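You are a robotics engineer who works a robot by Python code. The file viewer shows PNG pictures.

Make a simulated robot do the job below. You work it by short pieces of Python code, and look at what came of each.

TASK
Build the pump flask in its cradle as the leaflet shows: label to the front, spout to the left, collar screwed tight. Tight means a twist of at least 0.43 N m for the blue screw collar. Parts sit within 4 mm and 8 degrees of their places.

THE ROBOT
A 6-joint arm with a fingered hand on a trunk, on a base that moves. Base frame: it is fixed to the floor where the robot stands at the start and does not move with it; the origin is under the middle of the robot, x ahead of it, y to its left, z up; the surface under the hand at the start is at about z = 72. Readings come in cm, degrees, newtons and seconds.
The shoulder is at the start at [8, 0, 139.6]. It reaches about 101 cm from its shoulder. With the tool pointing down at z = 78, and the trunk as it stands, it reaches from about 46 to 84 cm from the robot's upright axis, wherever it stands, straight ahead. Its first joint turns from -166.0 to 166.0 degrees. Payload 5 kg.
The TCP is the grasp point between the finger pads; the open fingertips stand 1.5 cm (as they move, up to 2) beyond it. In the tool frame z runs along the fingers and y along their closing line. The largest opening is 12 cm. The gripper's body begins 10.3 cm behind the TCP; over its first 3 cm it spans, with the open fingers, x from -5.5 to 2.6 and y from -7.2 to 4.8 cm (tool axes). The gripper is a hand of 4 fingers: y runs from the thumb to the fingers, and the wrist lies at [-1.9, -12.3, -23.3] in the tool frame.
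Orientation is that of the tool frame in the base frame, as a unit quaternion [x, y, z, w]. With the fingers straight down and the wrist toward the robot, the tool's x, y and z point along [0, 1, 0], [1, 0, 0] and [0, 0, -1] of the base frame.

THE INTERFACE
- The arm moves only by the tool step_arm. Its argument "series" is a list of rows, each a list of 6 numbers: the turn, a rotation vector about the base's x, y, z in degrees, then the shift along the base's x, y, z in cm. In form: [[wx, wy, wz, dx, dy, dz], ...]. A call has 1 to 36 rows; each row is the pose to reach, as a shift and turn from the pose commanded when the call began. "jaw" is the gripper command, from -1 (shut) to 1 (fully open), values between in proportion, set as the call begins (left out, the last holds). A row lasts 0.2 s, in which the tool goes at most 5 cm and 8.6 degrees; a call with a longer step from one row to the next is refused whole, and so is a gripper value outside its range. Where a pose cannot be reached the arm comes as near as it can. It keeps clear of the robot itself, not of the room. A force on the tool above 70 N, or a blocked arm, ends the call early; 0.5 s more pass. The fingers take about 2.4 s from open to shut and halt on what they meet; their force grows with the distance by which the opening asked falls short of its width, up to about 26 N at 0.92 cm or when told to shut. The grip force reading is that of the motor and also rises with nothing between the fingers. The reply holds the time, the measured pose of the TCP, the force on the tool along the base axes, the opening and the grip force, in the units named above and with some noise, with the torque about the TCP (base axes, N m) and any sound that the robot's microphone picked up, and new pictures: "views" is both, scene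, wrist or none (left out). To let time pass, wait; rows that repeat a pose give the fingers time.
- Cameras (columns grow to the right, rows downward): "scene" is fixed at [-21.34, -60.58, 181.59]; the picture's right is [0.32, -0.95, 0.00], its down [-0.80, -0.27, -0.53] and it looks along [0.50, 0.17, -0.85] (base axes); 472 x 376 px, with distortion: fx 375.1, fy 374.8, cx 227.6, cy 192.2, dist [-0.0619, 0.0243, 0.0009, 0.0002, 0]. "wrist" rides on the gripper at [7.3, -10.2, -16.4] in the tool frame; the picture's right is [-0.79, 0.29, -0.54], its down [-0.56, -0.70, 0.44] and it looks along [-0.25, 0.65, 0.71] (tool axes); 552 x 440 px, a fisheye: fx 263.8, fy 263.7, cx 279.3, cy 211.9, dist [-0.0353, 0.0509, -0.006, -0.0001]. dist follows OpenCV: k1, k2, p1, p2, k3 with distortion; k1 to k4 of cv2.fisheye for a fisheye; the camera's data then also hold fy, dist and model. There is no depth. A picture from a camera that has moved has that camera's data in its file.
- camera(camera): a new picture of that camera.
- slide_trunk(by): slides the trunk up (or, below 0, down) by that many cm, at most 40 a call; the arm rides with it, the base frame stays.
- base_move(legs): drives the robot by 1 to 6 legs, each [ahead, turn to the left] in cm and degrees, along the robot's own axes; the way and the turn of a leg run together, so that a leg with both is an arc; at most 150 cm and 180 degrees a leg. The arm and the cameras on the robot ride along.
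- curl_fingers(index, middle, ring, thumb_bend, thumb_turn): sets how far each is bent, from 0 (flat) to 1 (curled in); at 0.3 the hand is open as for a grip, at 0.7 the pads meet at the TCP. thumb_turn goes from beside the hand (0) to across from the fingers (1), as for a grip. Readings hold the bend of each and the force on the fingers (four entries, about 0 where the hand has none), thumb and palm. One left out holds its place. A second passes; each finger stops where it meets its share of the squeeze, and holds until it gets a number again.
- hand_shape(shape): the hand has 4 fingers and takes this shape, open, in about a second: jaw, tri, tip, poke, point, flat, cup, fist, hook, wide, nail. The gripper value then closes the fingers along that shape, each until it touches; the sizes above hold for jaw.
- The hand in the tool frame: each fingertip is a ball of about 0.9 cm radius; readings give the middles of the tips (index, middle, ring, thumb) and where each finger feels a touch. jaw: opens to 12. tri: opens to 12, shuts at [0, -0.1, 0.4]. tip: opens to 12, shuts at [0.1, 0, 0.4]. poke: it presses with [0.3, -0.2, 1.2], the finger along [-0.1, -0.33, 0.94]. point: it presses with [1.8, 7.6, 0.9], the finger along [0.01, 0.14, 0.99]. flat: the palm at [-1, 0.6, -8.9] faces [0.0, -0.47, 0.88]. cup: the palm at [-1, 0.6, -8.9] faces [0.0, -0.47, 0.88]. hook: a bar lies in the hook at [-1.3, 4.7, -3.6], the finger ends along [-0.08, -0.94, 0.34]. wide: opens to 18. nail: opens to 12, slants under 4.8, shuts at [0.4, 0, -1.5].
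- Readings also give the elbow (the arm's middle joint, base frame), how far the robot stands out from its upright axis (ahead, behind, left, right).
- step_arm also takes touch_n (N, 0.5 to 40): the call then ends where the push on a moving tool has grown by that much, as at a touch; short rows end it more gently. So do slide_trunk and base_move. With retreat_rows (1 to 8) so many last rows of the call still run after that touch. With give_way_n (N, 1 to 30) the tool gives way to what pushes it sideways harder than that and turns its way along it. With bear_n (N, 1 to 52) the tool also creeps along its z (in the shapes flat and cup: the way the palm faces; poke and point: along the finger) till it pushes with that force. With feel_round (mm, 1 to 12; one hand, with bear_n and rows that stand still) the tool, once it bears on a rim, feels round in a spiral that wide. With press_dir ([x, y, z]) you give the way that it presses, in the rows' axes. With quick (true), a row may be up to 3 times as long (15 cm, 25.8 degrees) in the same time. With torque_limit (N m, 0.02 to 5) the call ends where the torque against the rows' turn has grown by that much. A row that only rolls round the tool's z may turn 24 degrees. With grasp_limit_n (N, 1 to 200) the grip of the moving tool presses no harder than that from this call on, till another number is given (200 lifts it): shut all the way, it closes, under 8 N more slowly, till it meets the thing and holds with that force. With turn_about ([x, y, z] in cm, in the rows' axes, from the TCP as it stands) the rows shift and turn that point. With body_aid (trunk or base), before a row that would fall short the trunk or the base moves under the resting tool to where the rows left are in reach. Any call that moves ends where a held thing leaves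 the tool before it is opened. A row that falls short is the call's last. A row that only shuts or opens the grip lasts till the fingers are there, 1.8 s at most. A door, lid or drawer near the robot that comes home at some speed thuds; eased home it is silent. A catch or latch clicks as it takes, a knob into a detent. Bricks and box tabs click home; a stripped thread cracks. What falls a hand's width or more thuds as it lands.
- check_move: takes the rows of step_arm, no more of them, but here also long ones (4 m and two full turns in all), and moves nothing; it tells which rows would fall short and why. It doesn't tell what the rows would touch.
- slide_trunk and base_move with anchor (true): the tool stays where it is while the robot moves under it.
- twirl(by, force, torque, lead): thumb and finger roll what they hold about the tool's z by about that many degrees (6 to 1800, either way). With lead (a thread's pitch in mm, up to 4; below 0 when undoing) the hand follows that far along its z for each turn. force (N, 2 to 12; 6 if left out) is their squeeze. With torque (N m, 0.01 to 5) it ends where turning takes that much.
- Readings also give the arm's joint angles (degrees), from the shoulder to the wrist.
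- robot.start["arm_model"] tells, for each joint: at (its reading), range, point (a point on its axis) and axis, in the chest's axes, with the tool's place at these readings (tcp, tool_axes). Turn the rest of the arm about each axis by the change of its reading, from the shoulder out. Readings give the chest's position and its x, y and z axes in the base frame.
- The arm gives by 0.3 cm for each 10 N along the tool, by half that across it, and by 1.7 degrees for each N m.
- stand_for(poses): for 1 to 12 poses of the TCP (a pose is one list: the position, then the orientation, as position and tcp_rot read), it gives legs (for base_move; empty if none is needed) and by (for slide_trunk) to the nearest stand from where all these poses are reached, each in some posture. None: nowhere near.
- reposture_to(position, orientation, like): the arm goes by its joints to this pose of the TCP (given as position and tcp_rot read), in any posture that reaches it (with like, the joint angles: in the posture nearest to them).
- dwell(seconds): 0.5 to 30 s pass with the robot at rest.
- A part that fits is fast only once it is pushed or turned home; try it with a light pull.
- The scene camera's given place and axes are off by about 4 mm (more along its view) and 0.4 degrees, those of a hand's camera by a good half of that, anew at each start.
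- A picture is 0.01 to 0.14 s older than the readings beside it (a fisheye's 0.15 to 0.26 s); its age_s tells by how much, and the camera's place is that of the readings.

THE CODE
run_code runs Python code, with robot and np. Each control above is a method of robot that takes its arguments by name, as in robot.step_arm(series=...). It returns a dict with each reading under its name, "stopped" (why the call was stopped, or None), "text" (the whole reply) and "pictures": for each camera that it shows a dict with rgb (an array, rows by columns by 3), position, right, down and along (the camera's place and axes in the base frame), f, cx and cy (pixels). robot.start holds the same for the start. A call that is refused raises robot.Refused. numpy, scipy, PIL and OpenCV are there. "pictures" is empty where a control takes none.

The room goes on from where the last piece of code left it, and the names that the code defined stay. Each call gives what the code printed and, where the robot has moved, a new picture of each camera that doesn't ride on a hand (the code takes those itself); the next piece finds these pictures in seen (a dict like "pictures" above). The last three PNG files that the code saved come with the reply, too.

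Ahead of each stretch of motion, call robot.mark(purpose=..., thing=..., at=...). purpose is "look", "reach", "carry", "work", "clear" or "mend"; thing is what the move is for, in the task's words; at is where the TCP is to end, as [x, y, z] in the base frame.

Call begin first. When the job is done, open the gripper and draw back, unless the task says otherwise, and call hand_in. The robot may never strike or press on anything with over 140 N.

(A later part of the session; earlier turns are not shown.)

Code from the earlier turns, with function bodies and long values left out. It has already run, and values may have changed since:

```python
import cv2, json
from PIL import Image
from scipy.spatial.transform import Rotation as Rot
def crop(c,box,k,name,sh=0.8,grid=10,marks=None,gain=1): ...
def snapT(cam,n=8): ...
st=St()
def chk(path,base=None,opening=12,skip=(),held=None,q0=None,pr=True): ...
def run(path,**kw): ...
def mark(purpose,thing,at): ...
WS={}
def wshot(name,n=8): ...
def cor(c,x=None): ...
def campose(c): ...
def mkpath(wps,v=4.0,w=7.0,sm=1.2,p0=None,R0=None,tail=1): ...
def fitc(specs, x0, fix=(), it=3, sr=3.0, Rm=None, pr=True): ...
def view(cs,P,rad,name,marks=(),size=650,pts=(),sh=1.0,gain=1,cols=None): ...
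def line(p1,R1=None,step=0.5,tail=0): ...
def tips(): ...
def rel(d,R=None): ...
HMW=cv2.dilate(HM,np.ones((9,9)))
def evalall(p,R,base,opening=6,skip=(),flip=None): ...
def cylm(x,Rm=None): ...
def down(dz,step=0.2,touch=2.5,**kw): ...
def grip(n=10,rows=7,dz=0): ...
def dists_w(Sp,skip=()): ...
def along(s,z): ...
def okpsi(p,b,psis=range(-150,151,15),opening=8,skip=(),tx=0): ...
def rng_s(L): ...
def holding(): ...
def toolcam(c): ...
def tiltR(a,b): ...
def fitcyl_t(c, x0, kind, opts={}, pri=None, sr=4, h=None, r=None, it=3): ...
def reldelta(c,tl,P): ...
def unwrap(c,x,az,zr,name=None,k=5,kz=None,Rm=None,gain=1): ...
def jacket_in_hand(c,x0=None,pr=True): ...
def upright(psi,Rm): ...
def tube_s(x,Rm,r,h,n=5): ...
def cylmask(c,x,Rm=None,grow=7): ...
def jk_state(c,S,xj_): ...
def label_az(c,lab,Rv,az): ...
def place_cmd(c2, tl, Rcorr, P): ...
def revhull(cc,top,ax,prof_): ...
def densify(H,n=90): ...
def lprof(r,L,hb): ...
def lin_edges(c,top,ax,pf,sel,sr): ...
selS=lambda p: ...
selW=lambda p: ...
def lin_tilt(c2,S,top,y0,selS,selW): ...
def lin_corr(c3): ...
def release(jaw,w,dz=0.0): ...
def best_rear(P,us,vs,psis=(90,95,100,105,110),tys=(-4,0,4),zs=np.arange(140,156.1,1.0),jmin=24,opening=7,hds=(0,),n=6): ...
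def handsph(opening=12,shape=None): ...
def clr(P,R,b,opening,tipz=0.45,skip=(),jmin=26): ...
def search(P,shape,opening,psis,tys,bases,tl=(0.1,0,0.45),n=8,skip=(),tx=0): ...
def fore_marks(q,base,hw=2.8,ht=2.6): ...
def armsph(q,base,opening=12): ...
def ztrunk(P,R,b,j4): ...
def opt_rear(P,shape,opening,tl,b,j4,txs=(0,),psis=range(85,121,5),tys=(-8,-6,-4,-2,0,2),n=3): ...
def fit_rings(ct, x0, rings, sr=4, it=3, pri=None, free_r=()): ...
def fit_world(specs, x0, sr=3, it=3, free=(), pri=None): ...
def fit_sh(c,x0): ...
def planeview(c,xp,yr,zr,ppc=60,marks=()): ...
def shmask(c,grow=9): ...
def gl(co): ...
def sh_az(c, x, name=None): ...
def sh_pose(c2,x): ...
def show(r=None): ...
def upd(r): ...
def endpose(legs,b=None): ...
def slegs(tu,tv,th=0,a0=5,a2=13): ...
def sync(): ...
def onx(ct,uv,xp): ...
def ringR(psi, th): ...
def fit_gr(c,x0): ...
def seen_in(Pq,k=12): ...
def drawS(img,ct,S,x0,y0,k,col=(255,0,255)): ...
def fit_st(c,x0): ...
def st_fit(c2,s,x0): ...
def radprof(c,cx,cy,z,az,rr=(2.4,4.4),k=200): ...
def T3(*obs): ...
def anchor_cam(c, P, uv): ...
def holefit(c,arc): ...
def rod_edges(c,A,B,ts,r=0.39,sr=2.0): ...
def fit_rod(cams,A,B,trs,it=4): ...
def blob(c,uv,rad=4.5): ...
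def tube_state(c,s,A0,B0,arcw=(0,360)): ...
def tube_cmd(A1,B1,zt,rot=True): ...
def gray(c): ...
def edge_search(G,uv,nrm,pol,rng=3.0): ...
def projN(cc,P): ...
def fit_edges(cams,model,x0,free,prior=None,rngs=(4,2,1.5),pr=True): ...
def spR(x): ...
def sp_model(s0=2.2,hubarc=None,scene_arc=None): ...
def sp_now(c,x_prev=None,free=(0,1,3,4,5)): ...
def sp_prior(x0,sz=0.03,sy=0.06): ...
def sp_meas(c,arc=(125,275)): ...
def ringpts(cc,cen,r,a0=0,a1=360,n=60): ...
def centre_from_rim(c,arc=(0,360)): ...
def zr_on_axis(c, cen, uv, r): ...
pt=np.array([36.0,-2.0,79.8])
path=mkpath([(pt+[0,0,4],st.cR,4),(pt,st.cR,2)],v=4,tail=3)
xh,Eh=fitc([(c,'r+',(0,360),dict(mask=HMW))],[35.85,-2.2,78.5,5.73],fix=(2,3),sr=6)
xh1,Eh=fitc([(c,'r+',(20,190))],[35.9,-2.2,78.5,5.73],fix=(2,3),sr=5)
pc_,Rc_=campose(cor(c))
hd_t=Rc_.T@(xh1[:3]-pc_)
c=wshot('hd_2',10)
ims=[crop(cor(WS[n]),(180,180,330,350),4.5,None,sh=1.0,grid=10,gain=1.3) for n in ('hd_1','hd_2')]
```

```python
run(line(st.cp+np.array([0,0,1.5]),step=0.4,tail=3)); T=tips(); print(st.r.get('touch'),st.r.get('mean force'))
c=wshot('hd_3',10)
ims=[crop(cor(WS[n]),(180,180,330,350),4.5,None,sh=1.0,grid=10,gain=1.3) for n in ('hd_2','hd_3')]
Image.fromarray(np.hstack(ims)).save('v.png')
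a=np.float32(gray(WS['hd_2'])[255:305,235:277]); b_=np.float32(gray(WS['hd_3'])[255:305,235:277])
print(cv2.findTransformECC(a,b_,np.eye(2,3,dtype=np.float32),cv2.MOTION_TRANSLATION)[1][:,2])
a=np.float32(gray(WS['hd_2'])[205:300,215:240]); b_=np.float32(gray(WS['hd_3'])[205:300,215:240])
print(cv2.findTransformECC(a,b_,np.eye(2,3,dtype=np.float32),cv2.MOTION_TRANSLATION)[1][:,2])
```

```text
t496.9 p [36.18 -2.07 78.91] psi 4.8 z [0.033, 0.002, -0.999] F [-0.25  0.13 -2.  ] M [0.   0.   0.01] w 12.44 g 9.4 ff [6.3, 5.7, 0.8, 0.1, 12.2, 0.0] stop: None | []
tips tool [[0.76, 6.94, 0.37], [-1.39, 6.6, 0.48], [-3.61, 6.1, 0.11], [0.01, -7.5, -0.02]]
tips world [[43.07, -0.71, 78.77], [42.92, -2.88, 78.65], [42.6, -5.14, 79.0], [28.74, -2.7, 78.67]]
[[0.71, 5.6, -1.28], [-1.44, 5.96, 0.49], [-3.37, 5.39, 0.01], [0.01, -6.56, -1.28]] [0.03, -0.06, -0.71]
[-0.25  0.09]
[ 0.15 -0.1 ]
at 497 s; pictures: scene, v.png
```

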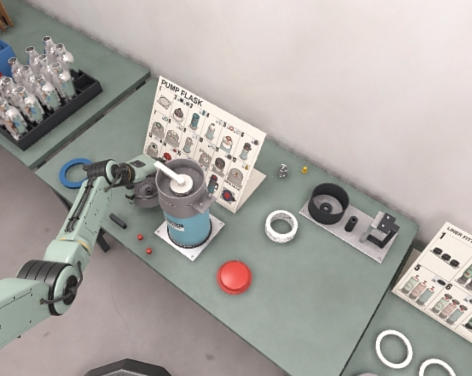

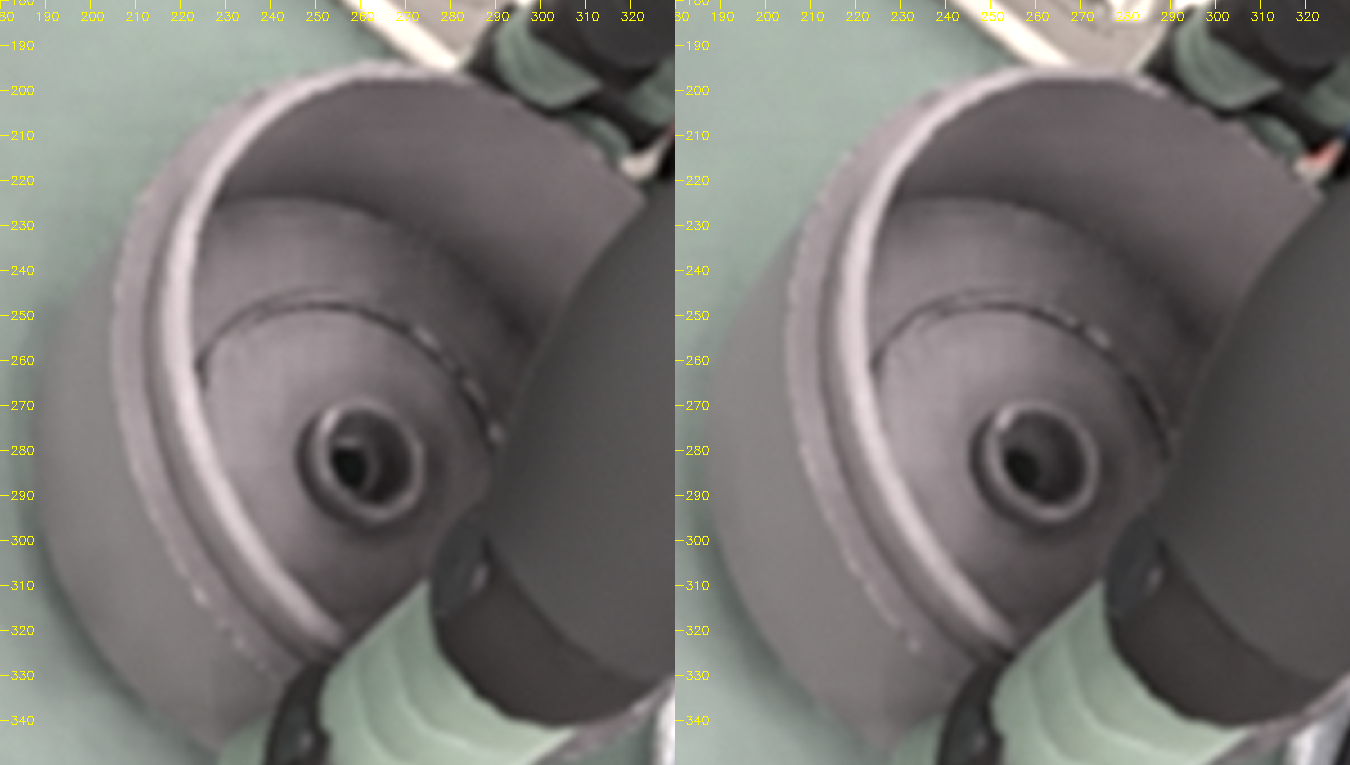

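```python
off=st.R@np.array([-0.4,-0.4,0]); pt=np.array([34.55-off[0],-21.5-off[1],107.3])
path=mkpath([(st.cp+[0,0.3,8],st.cR,2.5),(np.array([36,-1.6,101.]),st.cR,3.5),(np.array([35.8,-3.5,108.5]),st.cR,3),(np.array([35.2,-12,109.5]),st.cR,3),(pt+[0,1.5,1.5],st.cR,2),(pt,st.cR,1)],v=3.5,tail=3)
a=np.radians(np.arange(0,360,30)); held=[[-0.4+5.4*np.cos(t),-0.4+5.4*np.sin(t),z,1.0] for t in a for z in (3.4,0)]
chk(path,opening=12.5,held=held,skip=('head',))
```

```text
rows 26 bad [] col 7.6 maxdq 4.9 qend [ 14.  24.   0. 111.  -4. -96.   5.] 
   [(('held', 'flask'), (1.2, 22)), (('held', 'spout'), (2.7, 25)), (('held', 'table'), (2.9, 0)), (('hand', 'spout'), (4.0, 1)), (('held', 'bracket'), (4.0, 25))]
at 497 s; pictures: none, as the robot has not moved
```

```python
run(path); T=tips()
c=wshot('hd_4',10); s=snapT('scene',16)
view([c,s],np.array([34.55,-21.5,104]),10,'v.png',size=780,gain=1.2)
```

```text
t502.2 p [ 34.77 -21.09 107.13] psi 4.8 z [0.027, 0.001, -1.0] F [-0.64 -1.26 -1.2 ] M [-0.    0.01 -0.03] w 12.38 g 9.3 ff [6.8, 5.6, 1.0, 0.0, 12.9, 0.0] stop: None | []
tips tool [[0.76, 6.94, 0.37], [-1.39, 6.6, 0.48], [-3.55, 6.07, -0.04], [0.01, -7.5, -0.02]]
tips world [[41.65, -19.74, 106.99], [41.5, -21.91, 106.88], [41.14, -24.11, 107.39], [27.33, -21.73, 106.98]]
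at 502 s; pictures: scene, v.png
```

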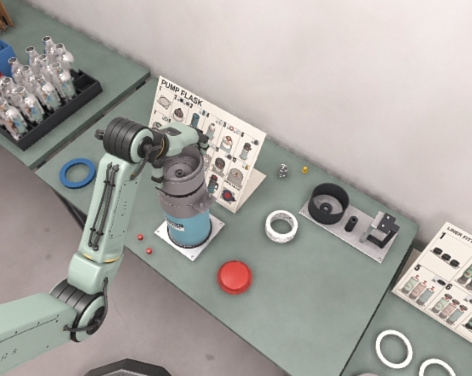

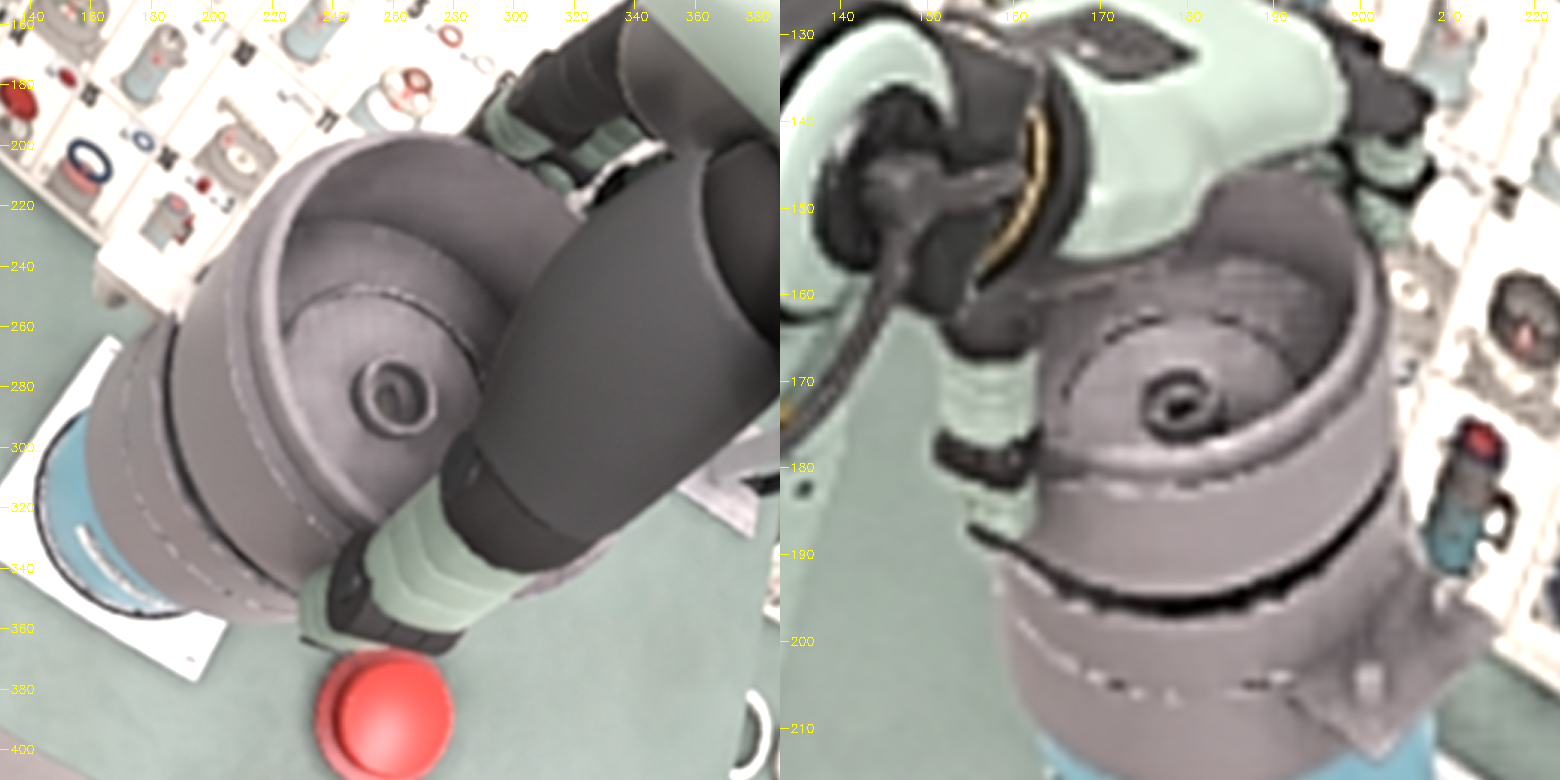

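```python
HC=np.array([35.9,-2.2,78.5]); AC={}
for n,arc in (('plate_set',(-130,60)),('plate_done',(0,360)),('st_h',(-110,150)),('jk_p3',(0,360)),('hd_0',(25,170))):
    x_=fitc([(WS[n],'r+',arc)],[35.9,-2.2,78.5,5.73],fix=(2,3),sr=4,pr=False)[0]; d=dict(WS[n]); d['position']=WS[n]['position']+(HC-x_[:3]); AC[n]=d
    print(n,(cor(d)['position']-cor(WS[n])['position']).round(2),(HC-x_[:3]).round(2))
boss=fitc([(AC['plate_set'],'r+',(0,360)),(AC['plate_done'],'r+',(0,360)),(AC['st_h'],'r+',(0,360)),(AC['hd_0'],'r+',(0,360)),(AC['jk_p3'],'r+',(0,360))],[35.9,-2.2,73.85,1.08],sr=2.5)
ring=fitc([(AC['plate_set'],'r-',(-30,130)),(AC['plate_done'],'r-',(-30,130)),(AC['st_h'],'r-',(-120,20)),(AC['hd_0'],'r-',(-90,50))],[35.9,-2.2,73.4,3.4],sr=3,fix=(0,1))
low=fitc([(AC['plate_set'],'e',(170,280)),(AC['plate_done'],'e',(170,270)),(AC['st_h'],'e',(100,190)),(AC['hd_0'],'e',(110,180))],[35.9,-2.2,72.8,6.42],sr=3,fix=(0,1,3))
ledge=fitc([(AC['plate_set'],'e-',(190,290)),(AC['plate_done'],'e-',(170,270)),(AC['st_h'],'e-',(90,180)),(AC['hd_0'],'e-',(100,180))],[35.9,-2.2,77.3,6.42],sr=3,fix=(0,1))
ledge2=fitc([(AC['plate_set'],'e-',(190,290)),(AC['plate_done'],'e-',(170,270)),(AC['st_h'],'e-',(90,180)),(AC['hd_0'],'e-',(100,180))],[35.9,-2.2,77.3,6.42],sr=3,fix=(0,1,3))
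```

```text
plate_set [-0.18 -0.1   0.  ] [-0.18 -0.1   0.  ]
plate_done [-0.21 -0.07  0.  ] [-0.21 -0.07  0.  ]
st_h [-0.01  0.02  0.  ] [-0.01  0.02  0.  ]
jk_p3 [-0.14  0.01  0.  ] [-0.14  0.01  0.  ]
hd_0 [-0.03 -0.01  0.  ] [-0.03 -0.01  0.  ]
circle [35.918, -2.193, 73.865, 1.078] [(90, 0.68), (90, 0.13), (90, 0.13), (90, 0.13), (90, 0.25)]
circle [35.9, -2.2, 73.272, 3.41] [(38, 0.5), (40, 0.13), (35, 0.12), (34, 0.27)]
circle [35.9, -2.2, 72.98, 6.42] [(21, 0.25), (17, 0.37), (10, 0.47), (16, 0.25)]
circle [35.9, -2.2, 77.517, 6.448] [(23, 0.51), (24, 0.19), (13, 0.38), (19, 0.61)]
circle [35.9, -2.2, 77.457, 6.42] [(24, 0.5), (24, 0.25), (13, 0.5), (19, 0.51)]
at 502 s; pictures: none, as the robot has not moved
```

```python
def head_fit(c,s,x0,show_=True,rimarcW=(125,190),rimarcS=(200,285)):
    W=[(c,0,5.73,'r+',(55,175)),(c,-4.64,1.08,'r+',(0,360)),(c,-5.23,3.41,'r-',(-10,80)),(c,-5.5,6.42,'e-',(120,180))]
    S=[(s,0,5.73,'r+',(205,310)),(s,-4.64,1.08,'r+',(0,360)),(s,-5.5,6.42,'e-',(195,285))]
    xw,Rw,Cw,Ew=fit_world(W,x0,sr=3); xs_,Rs,Cs,Es=fit_world(S,x0,sr=2,pri=lambda x:[(x[2]-xw[2])/0.05])
    xb,Rb,Cb,Eb=fit_world(W+S,x0,sr=2)
    rw,Erw=fitc([(c,'r+',rimarcW)],[34.55,-21.5,101.48,6.32],fix=(2,3),sr=2.5); rs,Ers=fitc([(s,'r+',rimarcS)],[34.55,-21.5,101.48,6.32],fix=(2,3),sr=1.5)
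    for nm,x,R,r in (('wrist',xw,Rw,rw),('scene',xs_,Rs,rs),('both',xb,Rb,(rw+rs)/2)):
        bot=x[:3]-R[:,2]*6.5; print(nm,'spigot bottom',bot.round(2),'to rim',(r[:3]-bot).round(2))
    if show_: view([c,s],np.array([34.55,-21.5,104]),9,'v.png',size=780,gain=1.2,pts=Ew+Es+Erw+Ers)
    return xw,Rw,xs_,Rs,xb,Rb,rw,rs
out=head_fit(c,s,[34.5,-21.5,109.3,0,0])
```

```text
fit [ 34.49 -21.48 109.2   -1.68   2.01] [] normal [0.035, 0.029, 0.999] [(40, 0.25), (120, 0.12), (24, 0.26), (20, 0.19)]
fit [ 34.58 -21.55 109.2   -0.83   1.78] [] normal [0.031, 0.014, 0.999] [(35, 0.11), (117, 0.13), (30, 0.38)]
fit [ 34.49 -21.49 109.18  -1.62   1.92] [] normal [0.033, 0.028, 0.999] [(40, 0.21), (120, 0.12), (24, 0.26), (20, 0.23), (35, 0.26), (116, 0.37), (30, 0.26)]
circle [34.432, -21.628, 101.48, 6.32] [(16, 0.18)]
circle [34.607, -21.517, 101.48, 6.32] [(22, 0.11)]
wrist spigot bottom [ 34.26 -21.67 102.7 ] to rim [ 0.17  0.04 -1.22]
scene spigot bottom [ 34.37 -21.65 102.71] to rim [ 0.23  0.13 -1.23]
both spigot bottom [ 34.28 -21.67 102.68] to rim [ 0.24  0.1  -1.2 ]
at 502 s; pictures: v.png
```

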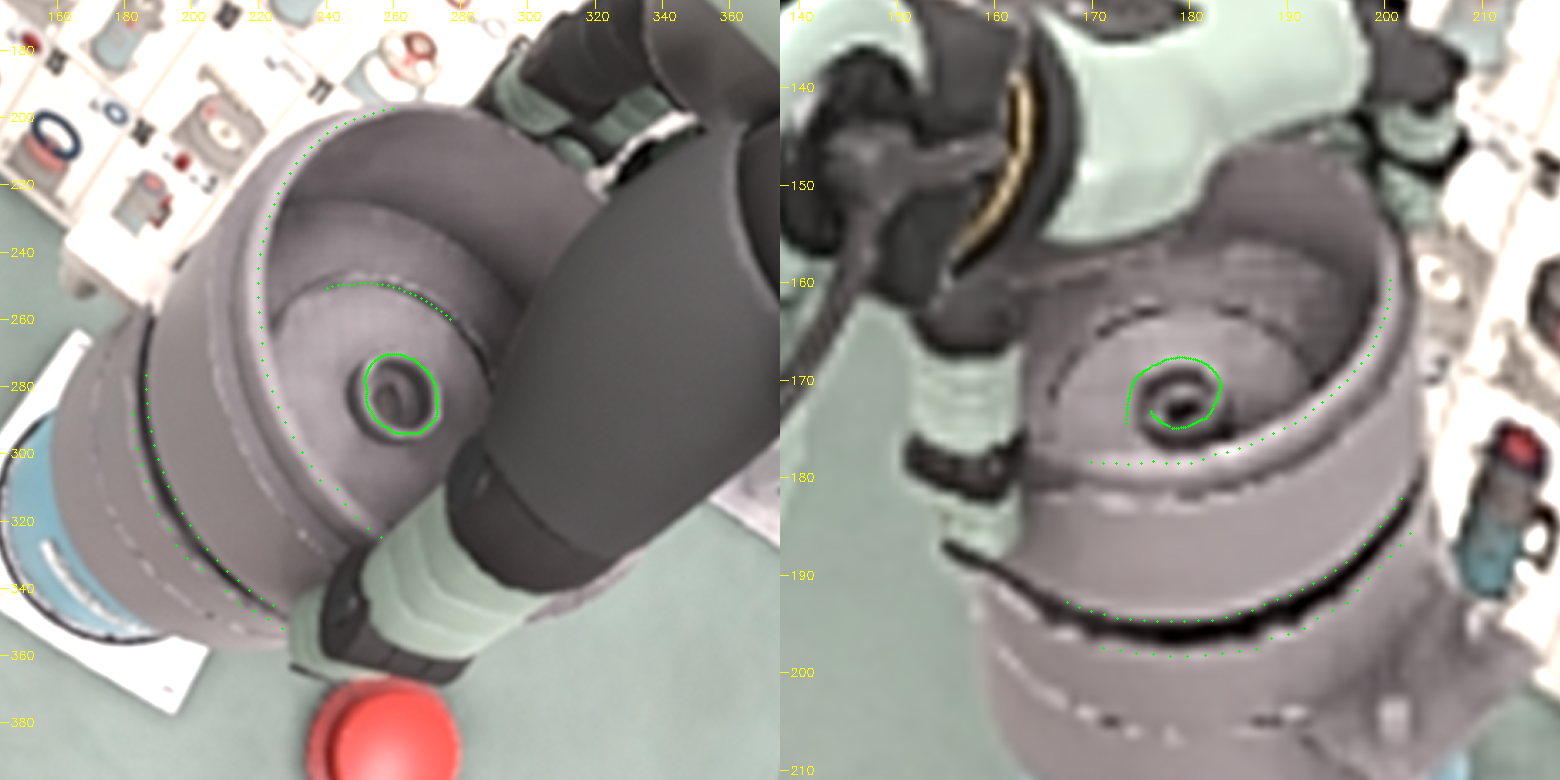

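```python
nrm=np.array([0.033,0.022,1.]); nrm/=np.linalg.norm(nrm); Rn=Rot.align_vectors([[0,0,1.]],[nrm])[0].as_matrix()
pc_,Rc_=campose(cor(c)); bot=np.array([34.28,-21.65,102.7])-pc_
d=np.array([0.2,0.07,-0.9])+(bot-Rn@bot); print(d)
run(line(st.cp+d,Rn@st.cR,step=0.25,tail=3),touch_n=2.5)
c=wshot('hd_5',10); s=snapT('scene',16)
out=head_fit(c,s,[34.52,-21.55,108.3,0,0])
```

```text
[ 0.05 -0.03 -0.88]
t503.8 p [ 35.05 -21.09 106.2 ] psi 5.0 z [0.061, 0.024, -0.998] F [ 0.56 -1.08  0.2 ] M [ 0.03 -0.01  0.02] w 12.43 g 9.0 ff [7.6, 5.2, 1.2, 0.1, 13.2, 0.0] stop: None | []
fit [ 34.76 -21.51 108.07  -0.22   0.15] [] normal [0.003, 0.004, 1.0] [(40, 0.38), (120, 0.13), (26, 0.25), (20, 0.13)]
fit [ 34.77 -21.57 108.08   0.86   0.18] [] normal [0.003, -0.015, 1.0] [(35, 0.02), (120, 0.19), (30, 0.12)]
fit [ 34.76 -21.53 108.07   0.09   0.1 ] [] normal [0.002, -0.002, 1.0] [(40, 0.37), (120, 0.13), (26, 0.24), (20, 0.14), (35, 0.25), (120, 0.24), (30, 0.13)]
circle [34.592, -21.483, 101.48, 6.32] [(16, 0.27)]
circle [34.656, -21.757, 101.48, 6.32] [(22, 0.12)]
wrist spigot bottom [ 34.74 -21.53 101.57] to rim [-0.15  0.05 -0.09]
scene spigot bottom [ 34.75 -21.47 101.58] to rim [-0.1  -0.29 -0.1 ]
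both spigot bottom [ 34.74 -21.52 101.57] to rim [-0.12 -0.1  -0.09]
at 504 s; pictures: scene, v.png
```

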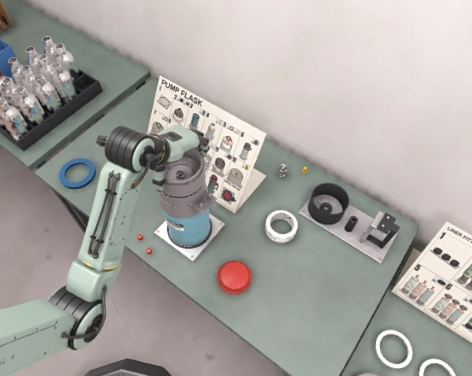

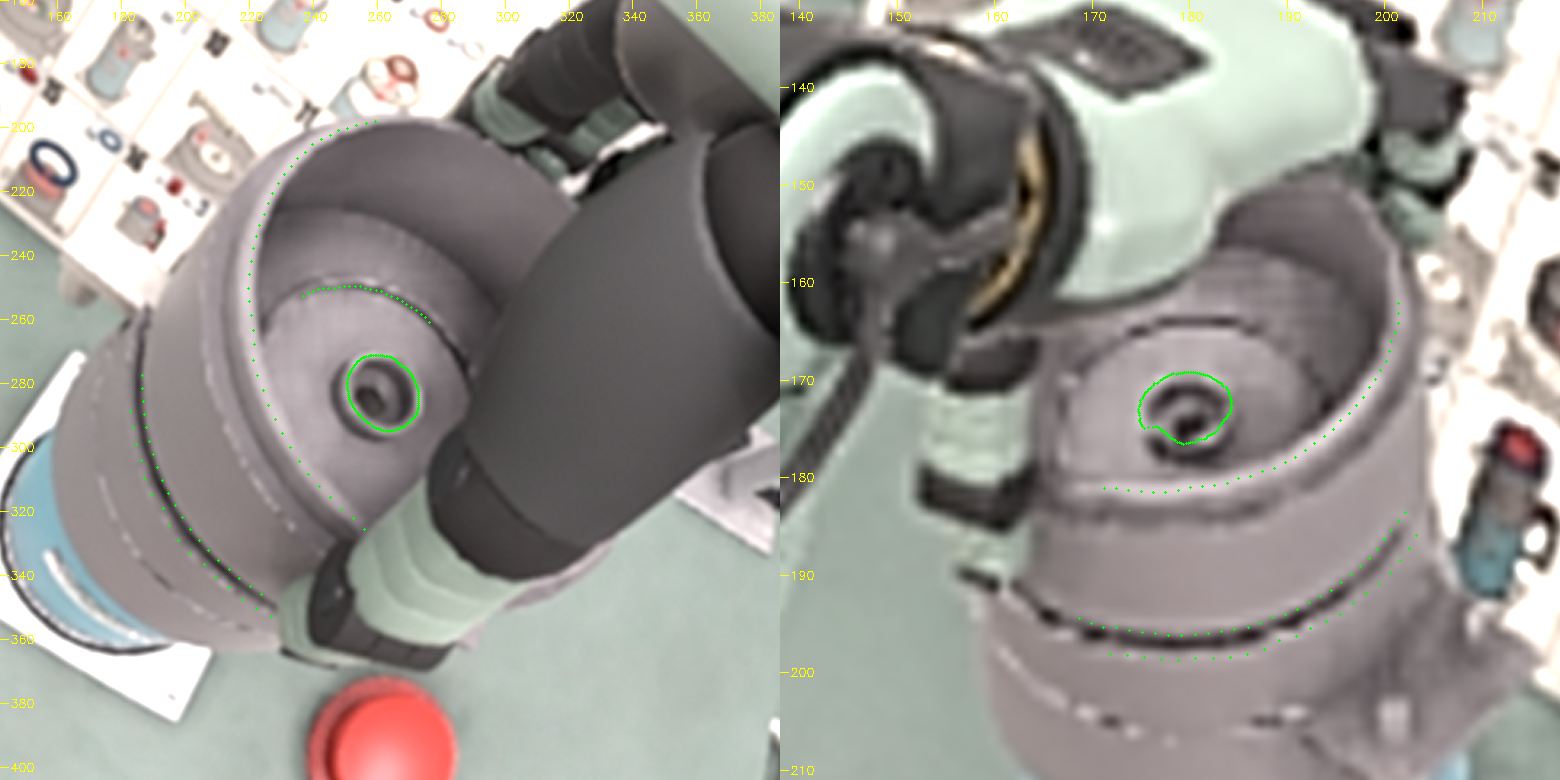

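```python
p0=st.cp.copy(); z0=st.p[2]
path=[(p0+np.array([-0.16,0,-0.03]),st.cR)]+[(p0+np.array([-0.16,0,-0.03-0.12*i]),st.cR) for i in range(1,13)]
r=run(path,touch_n=3); print('sank',z0-st.p[2])
c=wshot('hd_6',10); s=snapT('scene',16)
out=head_fit(c,s,[34.6,-21.55,108.08-(z0-st.p[2]),0,0])
```

```text
t505.7 p [ 34.92 -21.2  105.95] psi 4.8 z [0.06, 0.025, -0.998] F [0.27 1.77 0.3 ] M [-0.07  0.02 -0.04] w 12.42 g 9.4 ff [7.9, 5.4, 1.0, 0.1, 13.0, 0.0] stop: stopped in row 7: the force on the tool changed by as much as was asked; the commanded pose now lies on the row's line, as far along as the tool got | []
sank 0.25
fit [ 34.58 -21.56 107.6   -1.5    0.01] [] normal [0.0, 0.026, 1.0] [(40, 0.27), (120, 0.15), (23, 0.13), (14, 0.24)]
fit [ 34.62 -21.44 107.61   0.23   0.51] [] normal [0.009, -0.004, 1.0] [(35, 0.12), (120, 0.26), (29, 0.35)]
fit [ 34.48 -21.55 107.8   -0.8    0.34] [] normal [0.006, 0.014, 1.0] [(40, 0.22), (120, 0.12), (23, 0.28), (14, 0.88), (35, 0.12), (120, 0.37), (29, 0.5)]
circle [34.414, -21.599, 101.48, 6.32] [(12, 0.12)]
circle [34.507, -21.915, 101.48, 6.32] [(20, 0.34)]
wrist spigot bottom [ 34.57 -21.73 101.11] to rim [-0.16  0.14  0.37]
scene spigot bottom [ 34.56 -21.41 101.11] to rim [-0.05 -0.5   0.37]
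both spigot bottom [ 34.44 -21.64 101.3 ] to rim [ 0.02 -0.11  0.18]
at 506 s; pictures: scene, v.png
```

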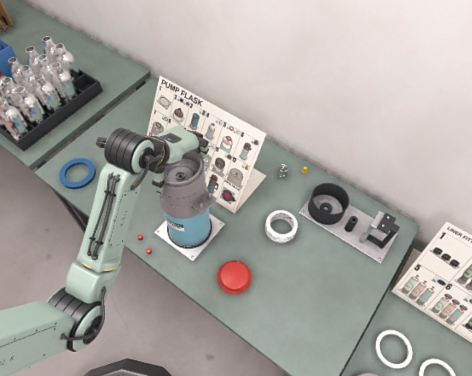

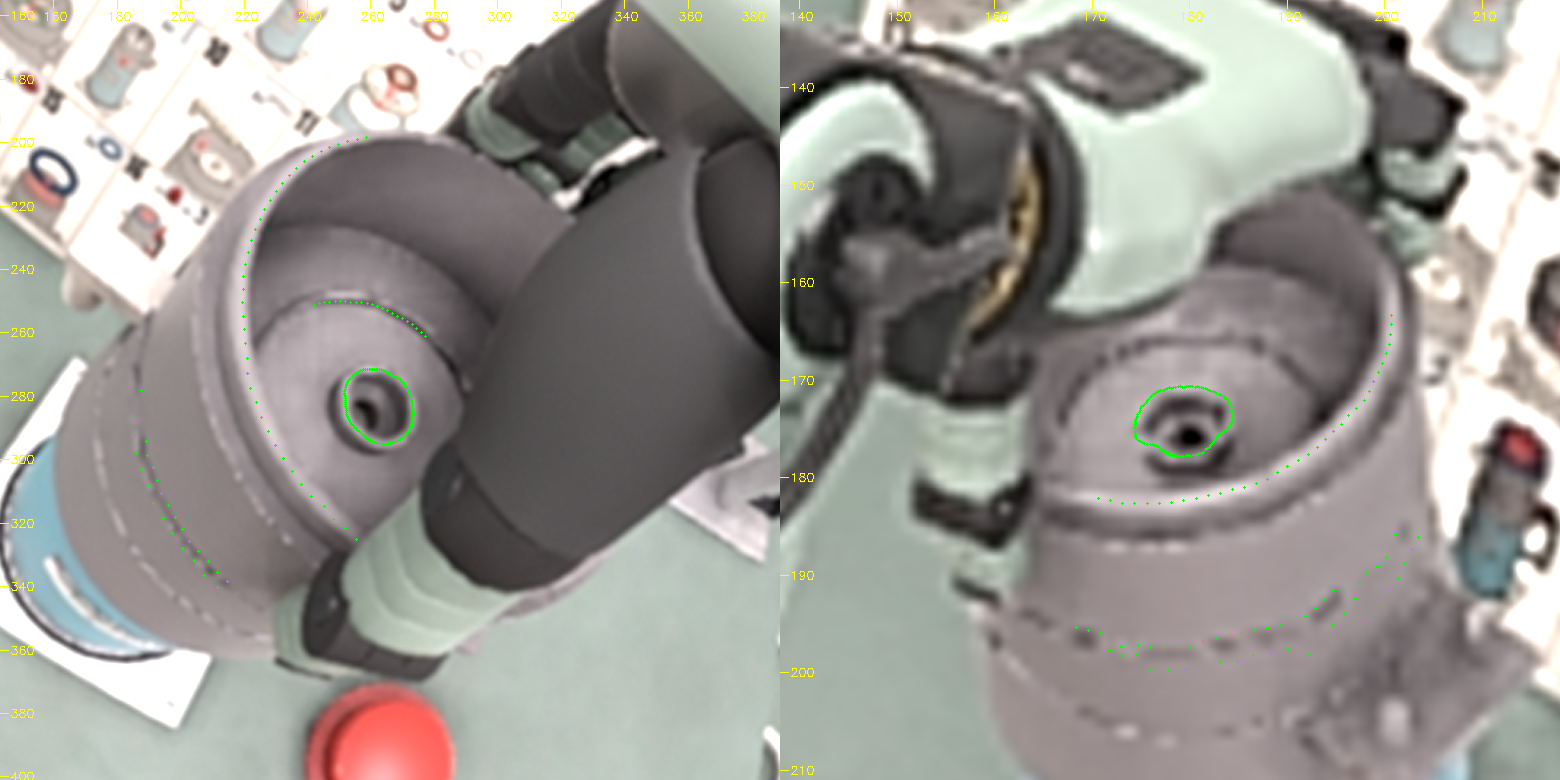

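```python
mark('work','head',[34.9,-21.1,105.2]); z0=st.p[2]
r=run([rel([0,0.08,0])]*7,bear_n=6,press_dir=[0,0,-1]); print('sank',z0-st.p[2],st.r.get('mean force')); T=tips()
c=wshot('hd_7',10); s=snapT('scene',16)
def head_fit2(c,s,x0,show_=True):
    W=[(c,0,5.73,'r+',(55,175)),(c,-4.64,1.08,'r+',(0,360)),(c,-5.23,3.41,'r-',(-10,80))]
    S=[(s,0,5.73,'r+',(205,310)),(s,-4.64,1.08,'r+',(0,360))]
    xw,Rw,Cw,Ew=fit_world(W,x0,sr=3); xb,Rb,Cb,Eb=fit_world(W+S,x0,sr=2)
    if show_: view([c,s],np.array([34.55,-21.5,104]),9,'v.png',size=780,gain=1.2)
    return xw,xb
head_fit2(c,s,[34.55,-21.5,107.7-(z0-st.p[2]),0,0])
```

```text
t507.4 p [ 34.83 -21.08 105.69] psi 5.0 z [0.061, 0.024, -0.998] F [1.41 2.14 5.6 ] M [-0.08  0.15  0.  ] w 12.43 g 9.3 ff [8.5, 5.5, 0.8, 0.0, 12.8, 0.1] stop: None | []
sank 0.2600000000000051 [1.5, 1.2, 4.17]
tips tool [[0.76, 6.94, 0.37], [-1.43, 6.65, 0.48], [-3.6, 5.99, 0.17], [0.01, -7.5, -0.02]]
tips world [[41.65, -19.64, 105.8], [41.55, -21.84, 105.63], [41.07, -24.07, 105.86], [27.33, -21.63, 105.26]]
fit [ 34.34 -21.32 107.68  -1.75   0.25] [] normal [0.004, 0.031, 1.0] [(40, 0.31), (120, 0.13), (26, 0.15)]
fit [ 34.38 -21.35 107.6   -1.78   0.09] [] normal [0.002, 0.031, 1.0] [(40, 0.36), (120, 0.13), (26, 0.13), (35, 0.39), (120, 0.37)]
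at 507 s; pictures: scene, v.png
```

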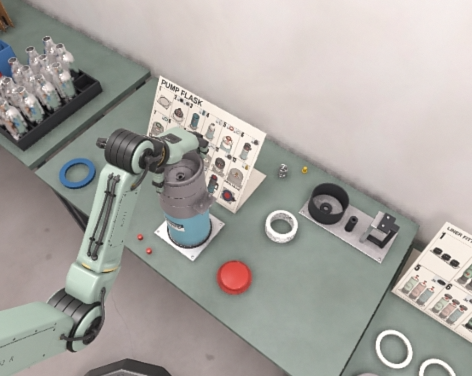

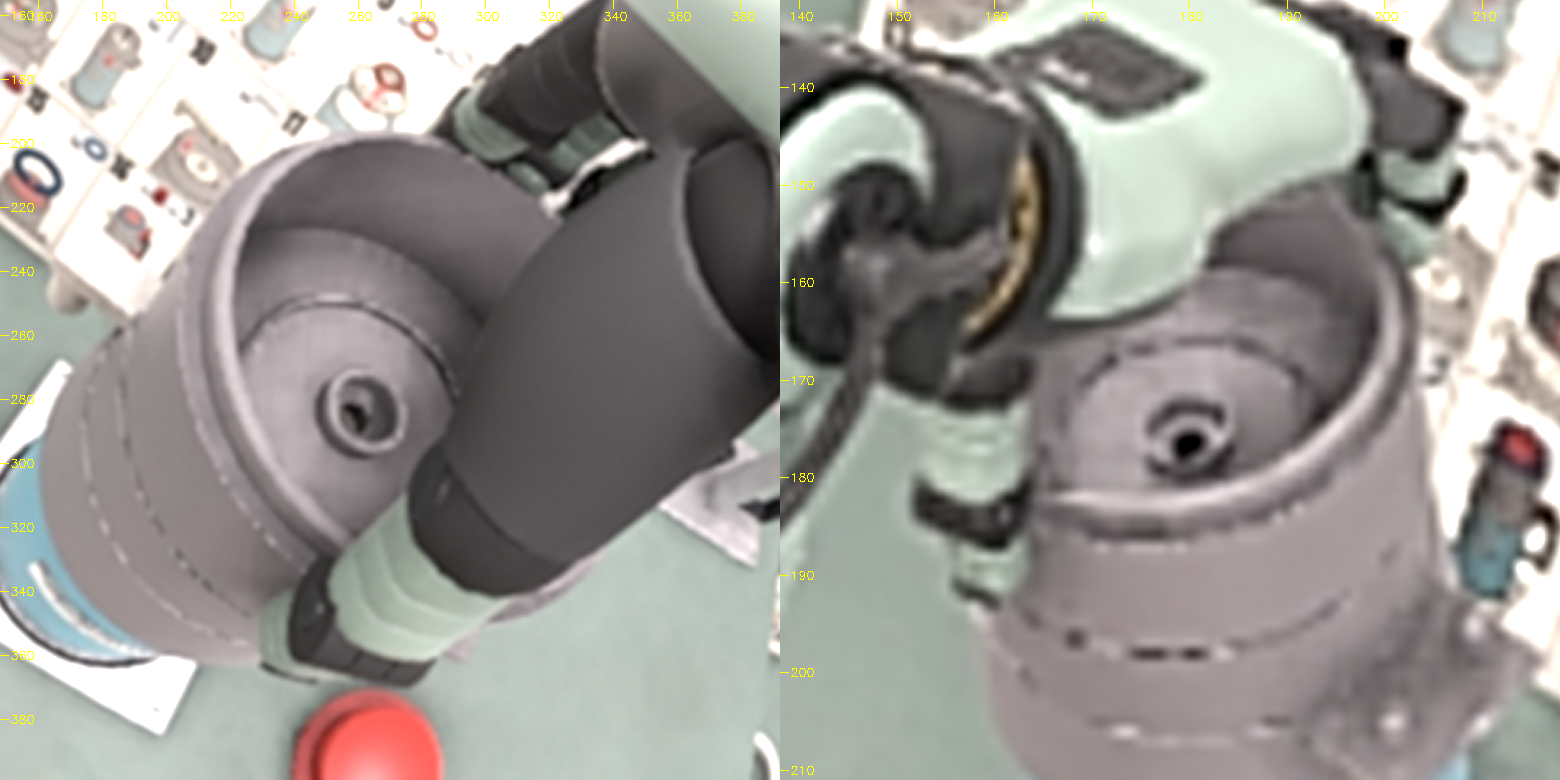

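```python
z0=st.p[2]
r=run([rel([0.04*i,0.04*i,0]) for i in range(1,5)]+[rel([0.16,0.16,0])]*4,bear_n=5,press_dir=[0,0,-1]); print('sank',z0-st.p[2],st.r.get('mean force')); T=tips()
c=wshot('hd_8',10); s=snapT('scene',16)
head_fit2(c,s,[34.55,-21.4,107.6-(z0-st.p[2]),0,0])
```

```text
>>> 509.2 ['heard: snap']
t509.2 p [ 34.84 -21.03 105.54] psi 5.0 z [0.073, 0.026, -0.997] F [-0.03  0.1   2.4 ] M [ 0.04 -0.3  -0.01] w 12.42 g 9.0 ff [8.7, 5.3, 1.0, 0.1, 13.4, 0.1] stop: None | ['heard: snap']
sank 0.14999999999999147 [0.24, 0.14, 2.26]
tips tool [[0.76, 6.94, 0.37], [-1.43, 6.65, 0.48], [-3.6, 5.99, 0.17], [0.01, -7.5, -0.02]]
tips world [[41.78, -19.62, 105.57], [41.69, -21.82, 105.4], [41.21, -24.05, 105.62], [27.47, -21.61, 104.87]]
fit [ 34.6  -21.36 107.13  -0.3   -0.88] [] normal [-0.015, 0.005, 1.0] [(40, 0.31), (120, 0.13), (24, 0.26)]
fit [ 34.44 -21.38 107.37   0.96  -0.96] [] normal [-0.017, -0.017, 1.0] [(39, 0.25), (120, 0.15), (23, 0.76), (35, 0.37), (117, 0.25)]
at 509 s; pictures: scene, v.png
```

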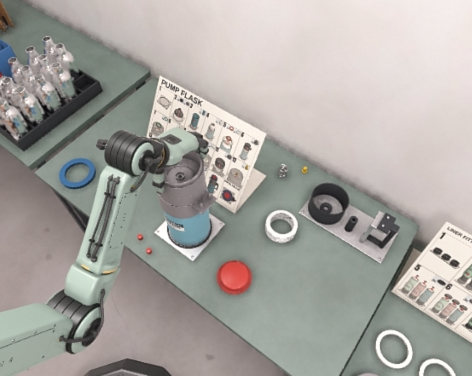

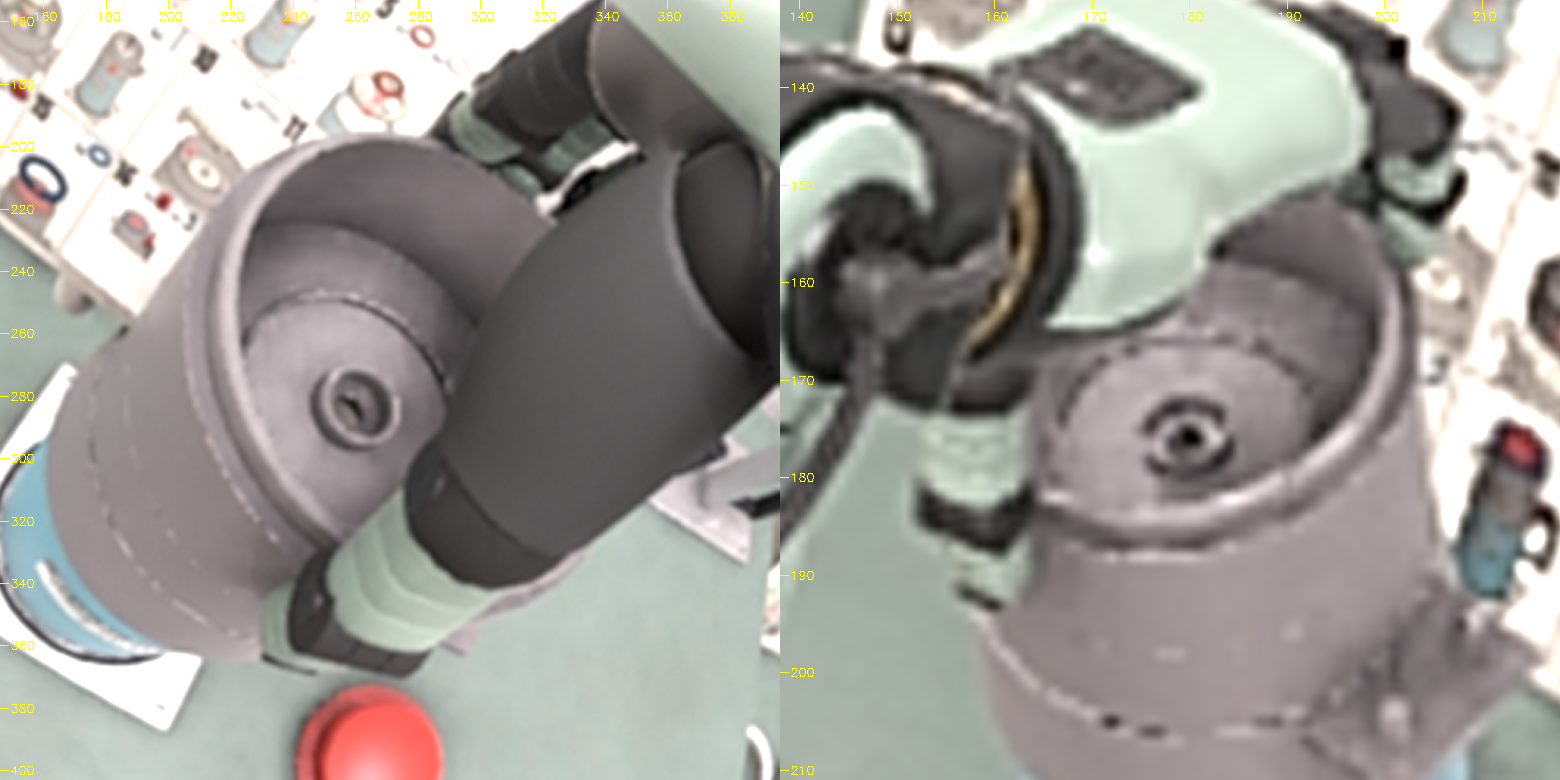

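```python
z0=st.p[2]
r=run(line(st.cp+np.array([0,0,0.6]),step=0.1),touch_n=5); print('rose',st.p[2]-z0)
c=wshot('hd_9',8); s=snapT('scene',12)
head_fit2(c,s,[34.55,-21.4,107.2,0,0])
```

```text
t511.0 p [ 35.02 -21.03 105.52] psi 5.0 z [0.071, 0.027, -0.997] F [-0.47  0.16 -3.4 ] M [ 0.1  -0.31  0.02] w 12.42 g 8.9 ff [7.7, 5.4, 0.8, 0.0, 13.4, 0.0] stop: stopped in row 6: the force on the tool changed by as much as was asked; the commanded pose now lies on the row's line, as far along as the tool got | []
rose -0.020000000000010232
fit [ 34.58 -21.5  107.19   0.14  -0.78] [] normal [-0.014, -0.002, 1.0] [(40, 0.34), (120, 0.13), (23, 0.13)]
fit [ 34.42 -21.48 107.47   1.01  -0.63] [] normal [-0.011, -0.018, 1.0] [(39, 0.23), (120, 0.14), (21, 0.65), (35, 0.26), (120, 0.36)]
at 511 s; pictures: scene, v.png
```

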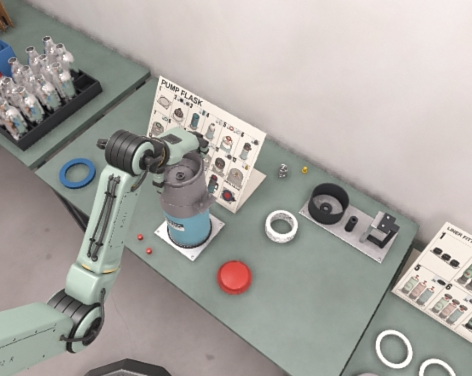

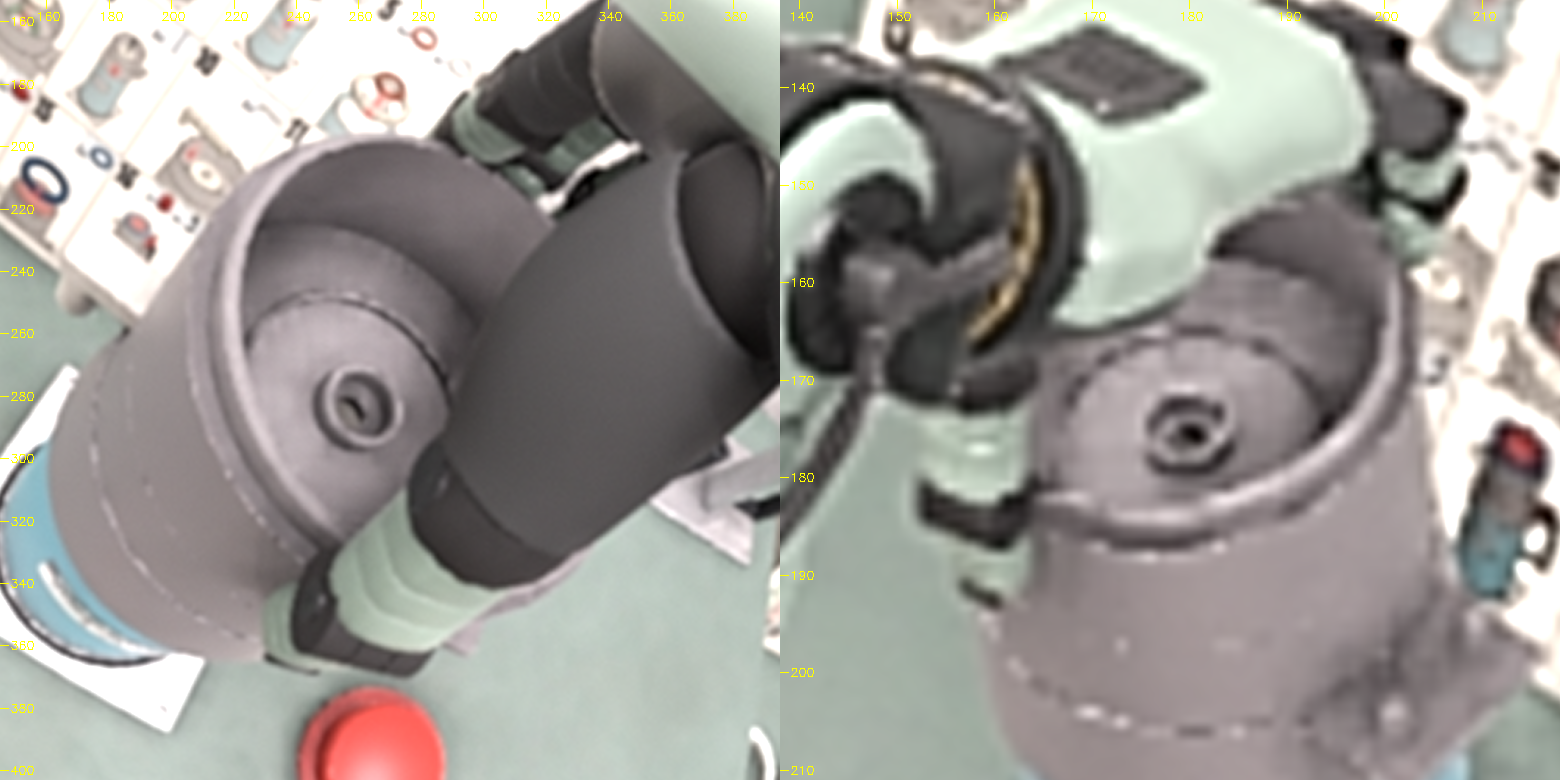

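```python
L=seen_in(np.array([76.2,-39.3,73.]),30); print(L)
L2=seen_in(np.array([70.3,-33.5,74.]),30); print(L2)
names=[l[1] for l in L[:6]]
view([WS[n] for n in names],np.array([73.5,-36.5,73.5]),7,'v.png',size=500,cols=3,gain=1.2)
```

```text
[(33, 'pad_h0', 71, 159), (43, 'ln_c', 62, -162), (45, 'L2', 27, 157), (45, 'L2b', 27, 157), (45, 'tb_c', 61, -145), (45, 'tb_g', 61, -145), (46, 'ln_l', 64, -162), (47, 'ln_h', 65, -162), (49, 'tb_h', 64, -144), (54, 'tb_l', 66, -145), (56, 'gr_1', 62, 135), (57, 'L1', 24, 141), (60, 'plate_set', 17, 151), (62, 'plate_cr', 21, 151), (66, 'jk_p3', 32, 148), (66, 'st_done', 47, 157), (67, 'jk_p2', 33, 148), (68, 'jk_p', 34, 148), (69, 'jk_done', 36, 148), (71, 'sh_done', 38, 166), (71, 'sh_p3', 38, 166), (71, 'sh_p4', 38, 166), (71, 'sh_p5', 38, 166), (71, 'sh_p6', 38, 166), (71, 'sh_pull', 38, 166), (71, 'sh_pull2', 38, 166), (73, 'sh_p2', 40, 166), (83, 'plate_h', 18, 119), (84, 'ln_p', 46, 156), (85, 'w1', 28, 124)]
[(14, 'pad_c3', 77, 156), (16, 'pad_c', 78, 163), (16, 'pad_g', 77, 161), (16, 'pad_l', 78, 158), (18, 'pad_g2', 76, 140), (19, 'pad_g3', 78, 147), (23, 'pad_h', 78, -157), (31, 'pad_h0', 81, -158), (38, 'L2', 30, 163), (38, 'L2b', 30, 163), (41, 'ln_c', 64, -138), (44, 'ln_l', 66, -137), (45, 'ln_h', 67, -137), (48, 'tb_h', 63, -122), (49, 'L1', 27, 143), (51, 'gr_1', 70, 134), (52, 'plate_set', 18, 154), (53, 'over1', 60, 175), (53, 'over2', 60, 176), (53, 'tb_l', 66, -123), (54, 'plate_cr', 23, 154), (57, 'L0', 26, 129), (57, 'plate_done', 27, 154), (59, 'jk_p3', 36, 150), (60, 'jk_p2', 37, 150), (61, 'jk_p', 37, 150), (61, 'st_done', 52, 162), (62, 'jk_done', 39, 151), (65, 'sh_done', 41, 171), (65, 'sh_p3', 41, 171)]
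at 511 s; pictures: v.png
```

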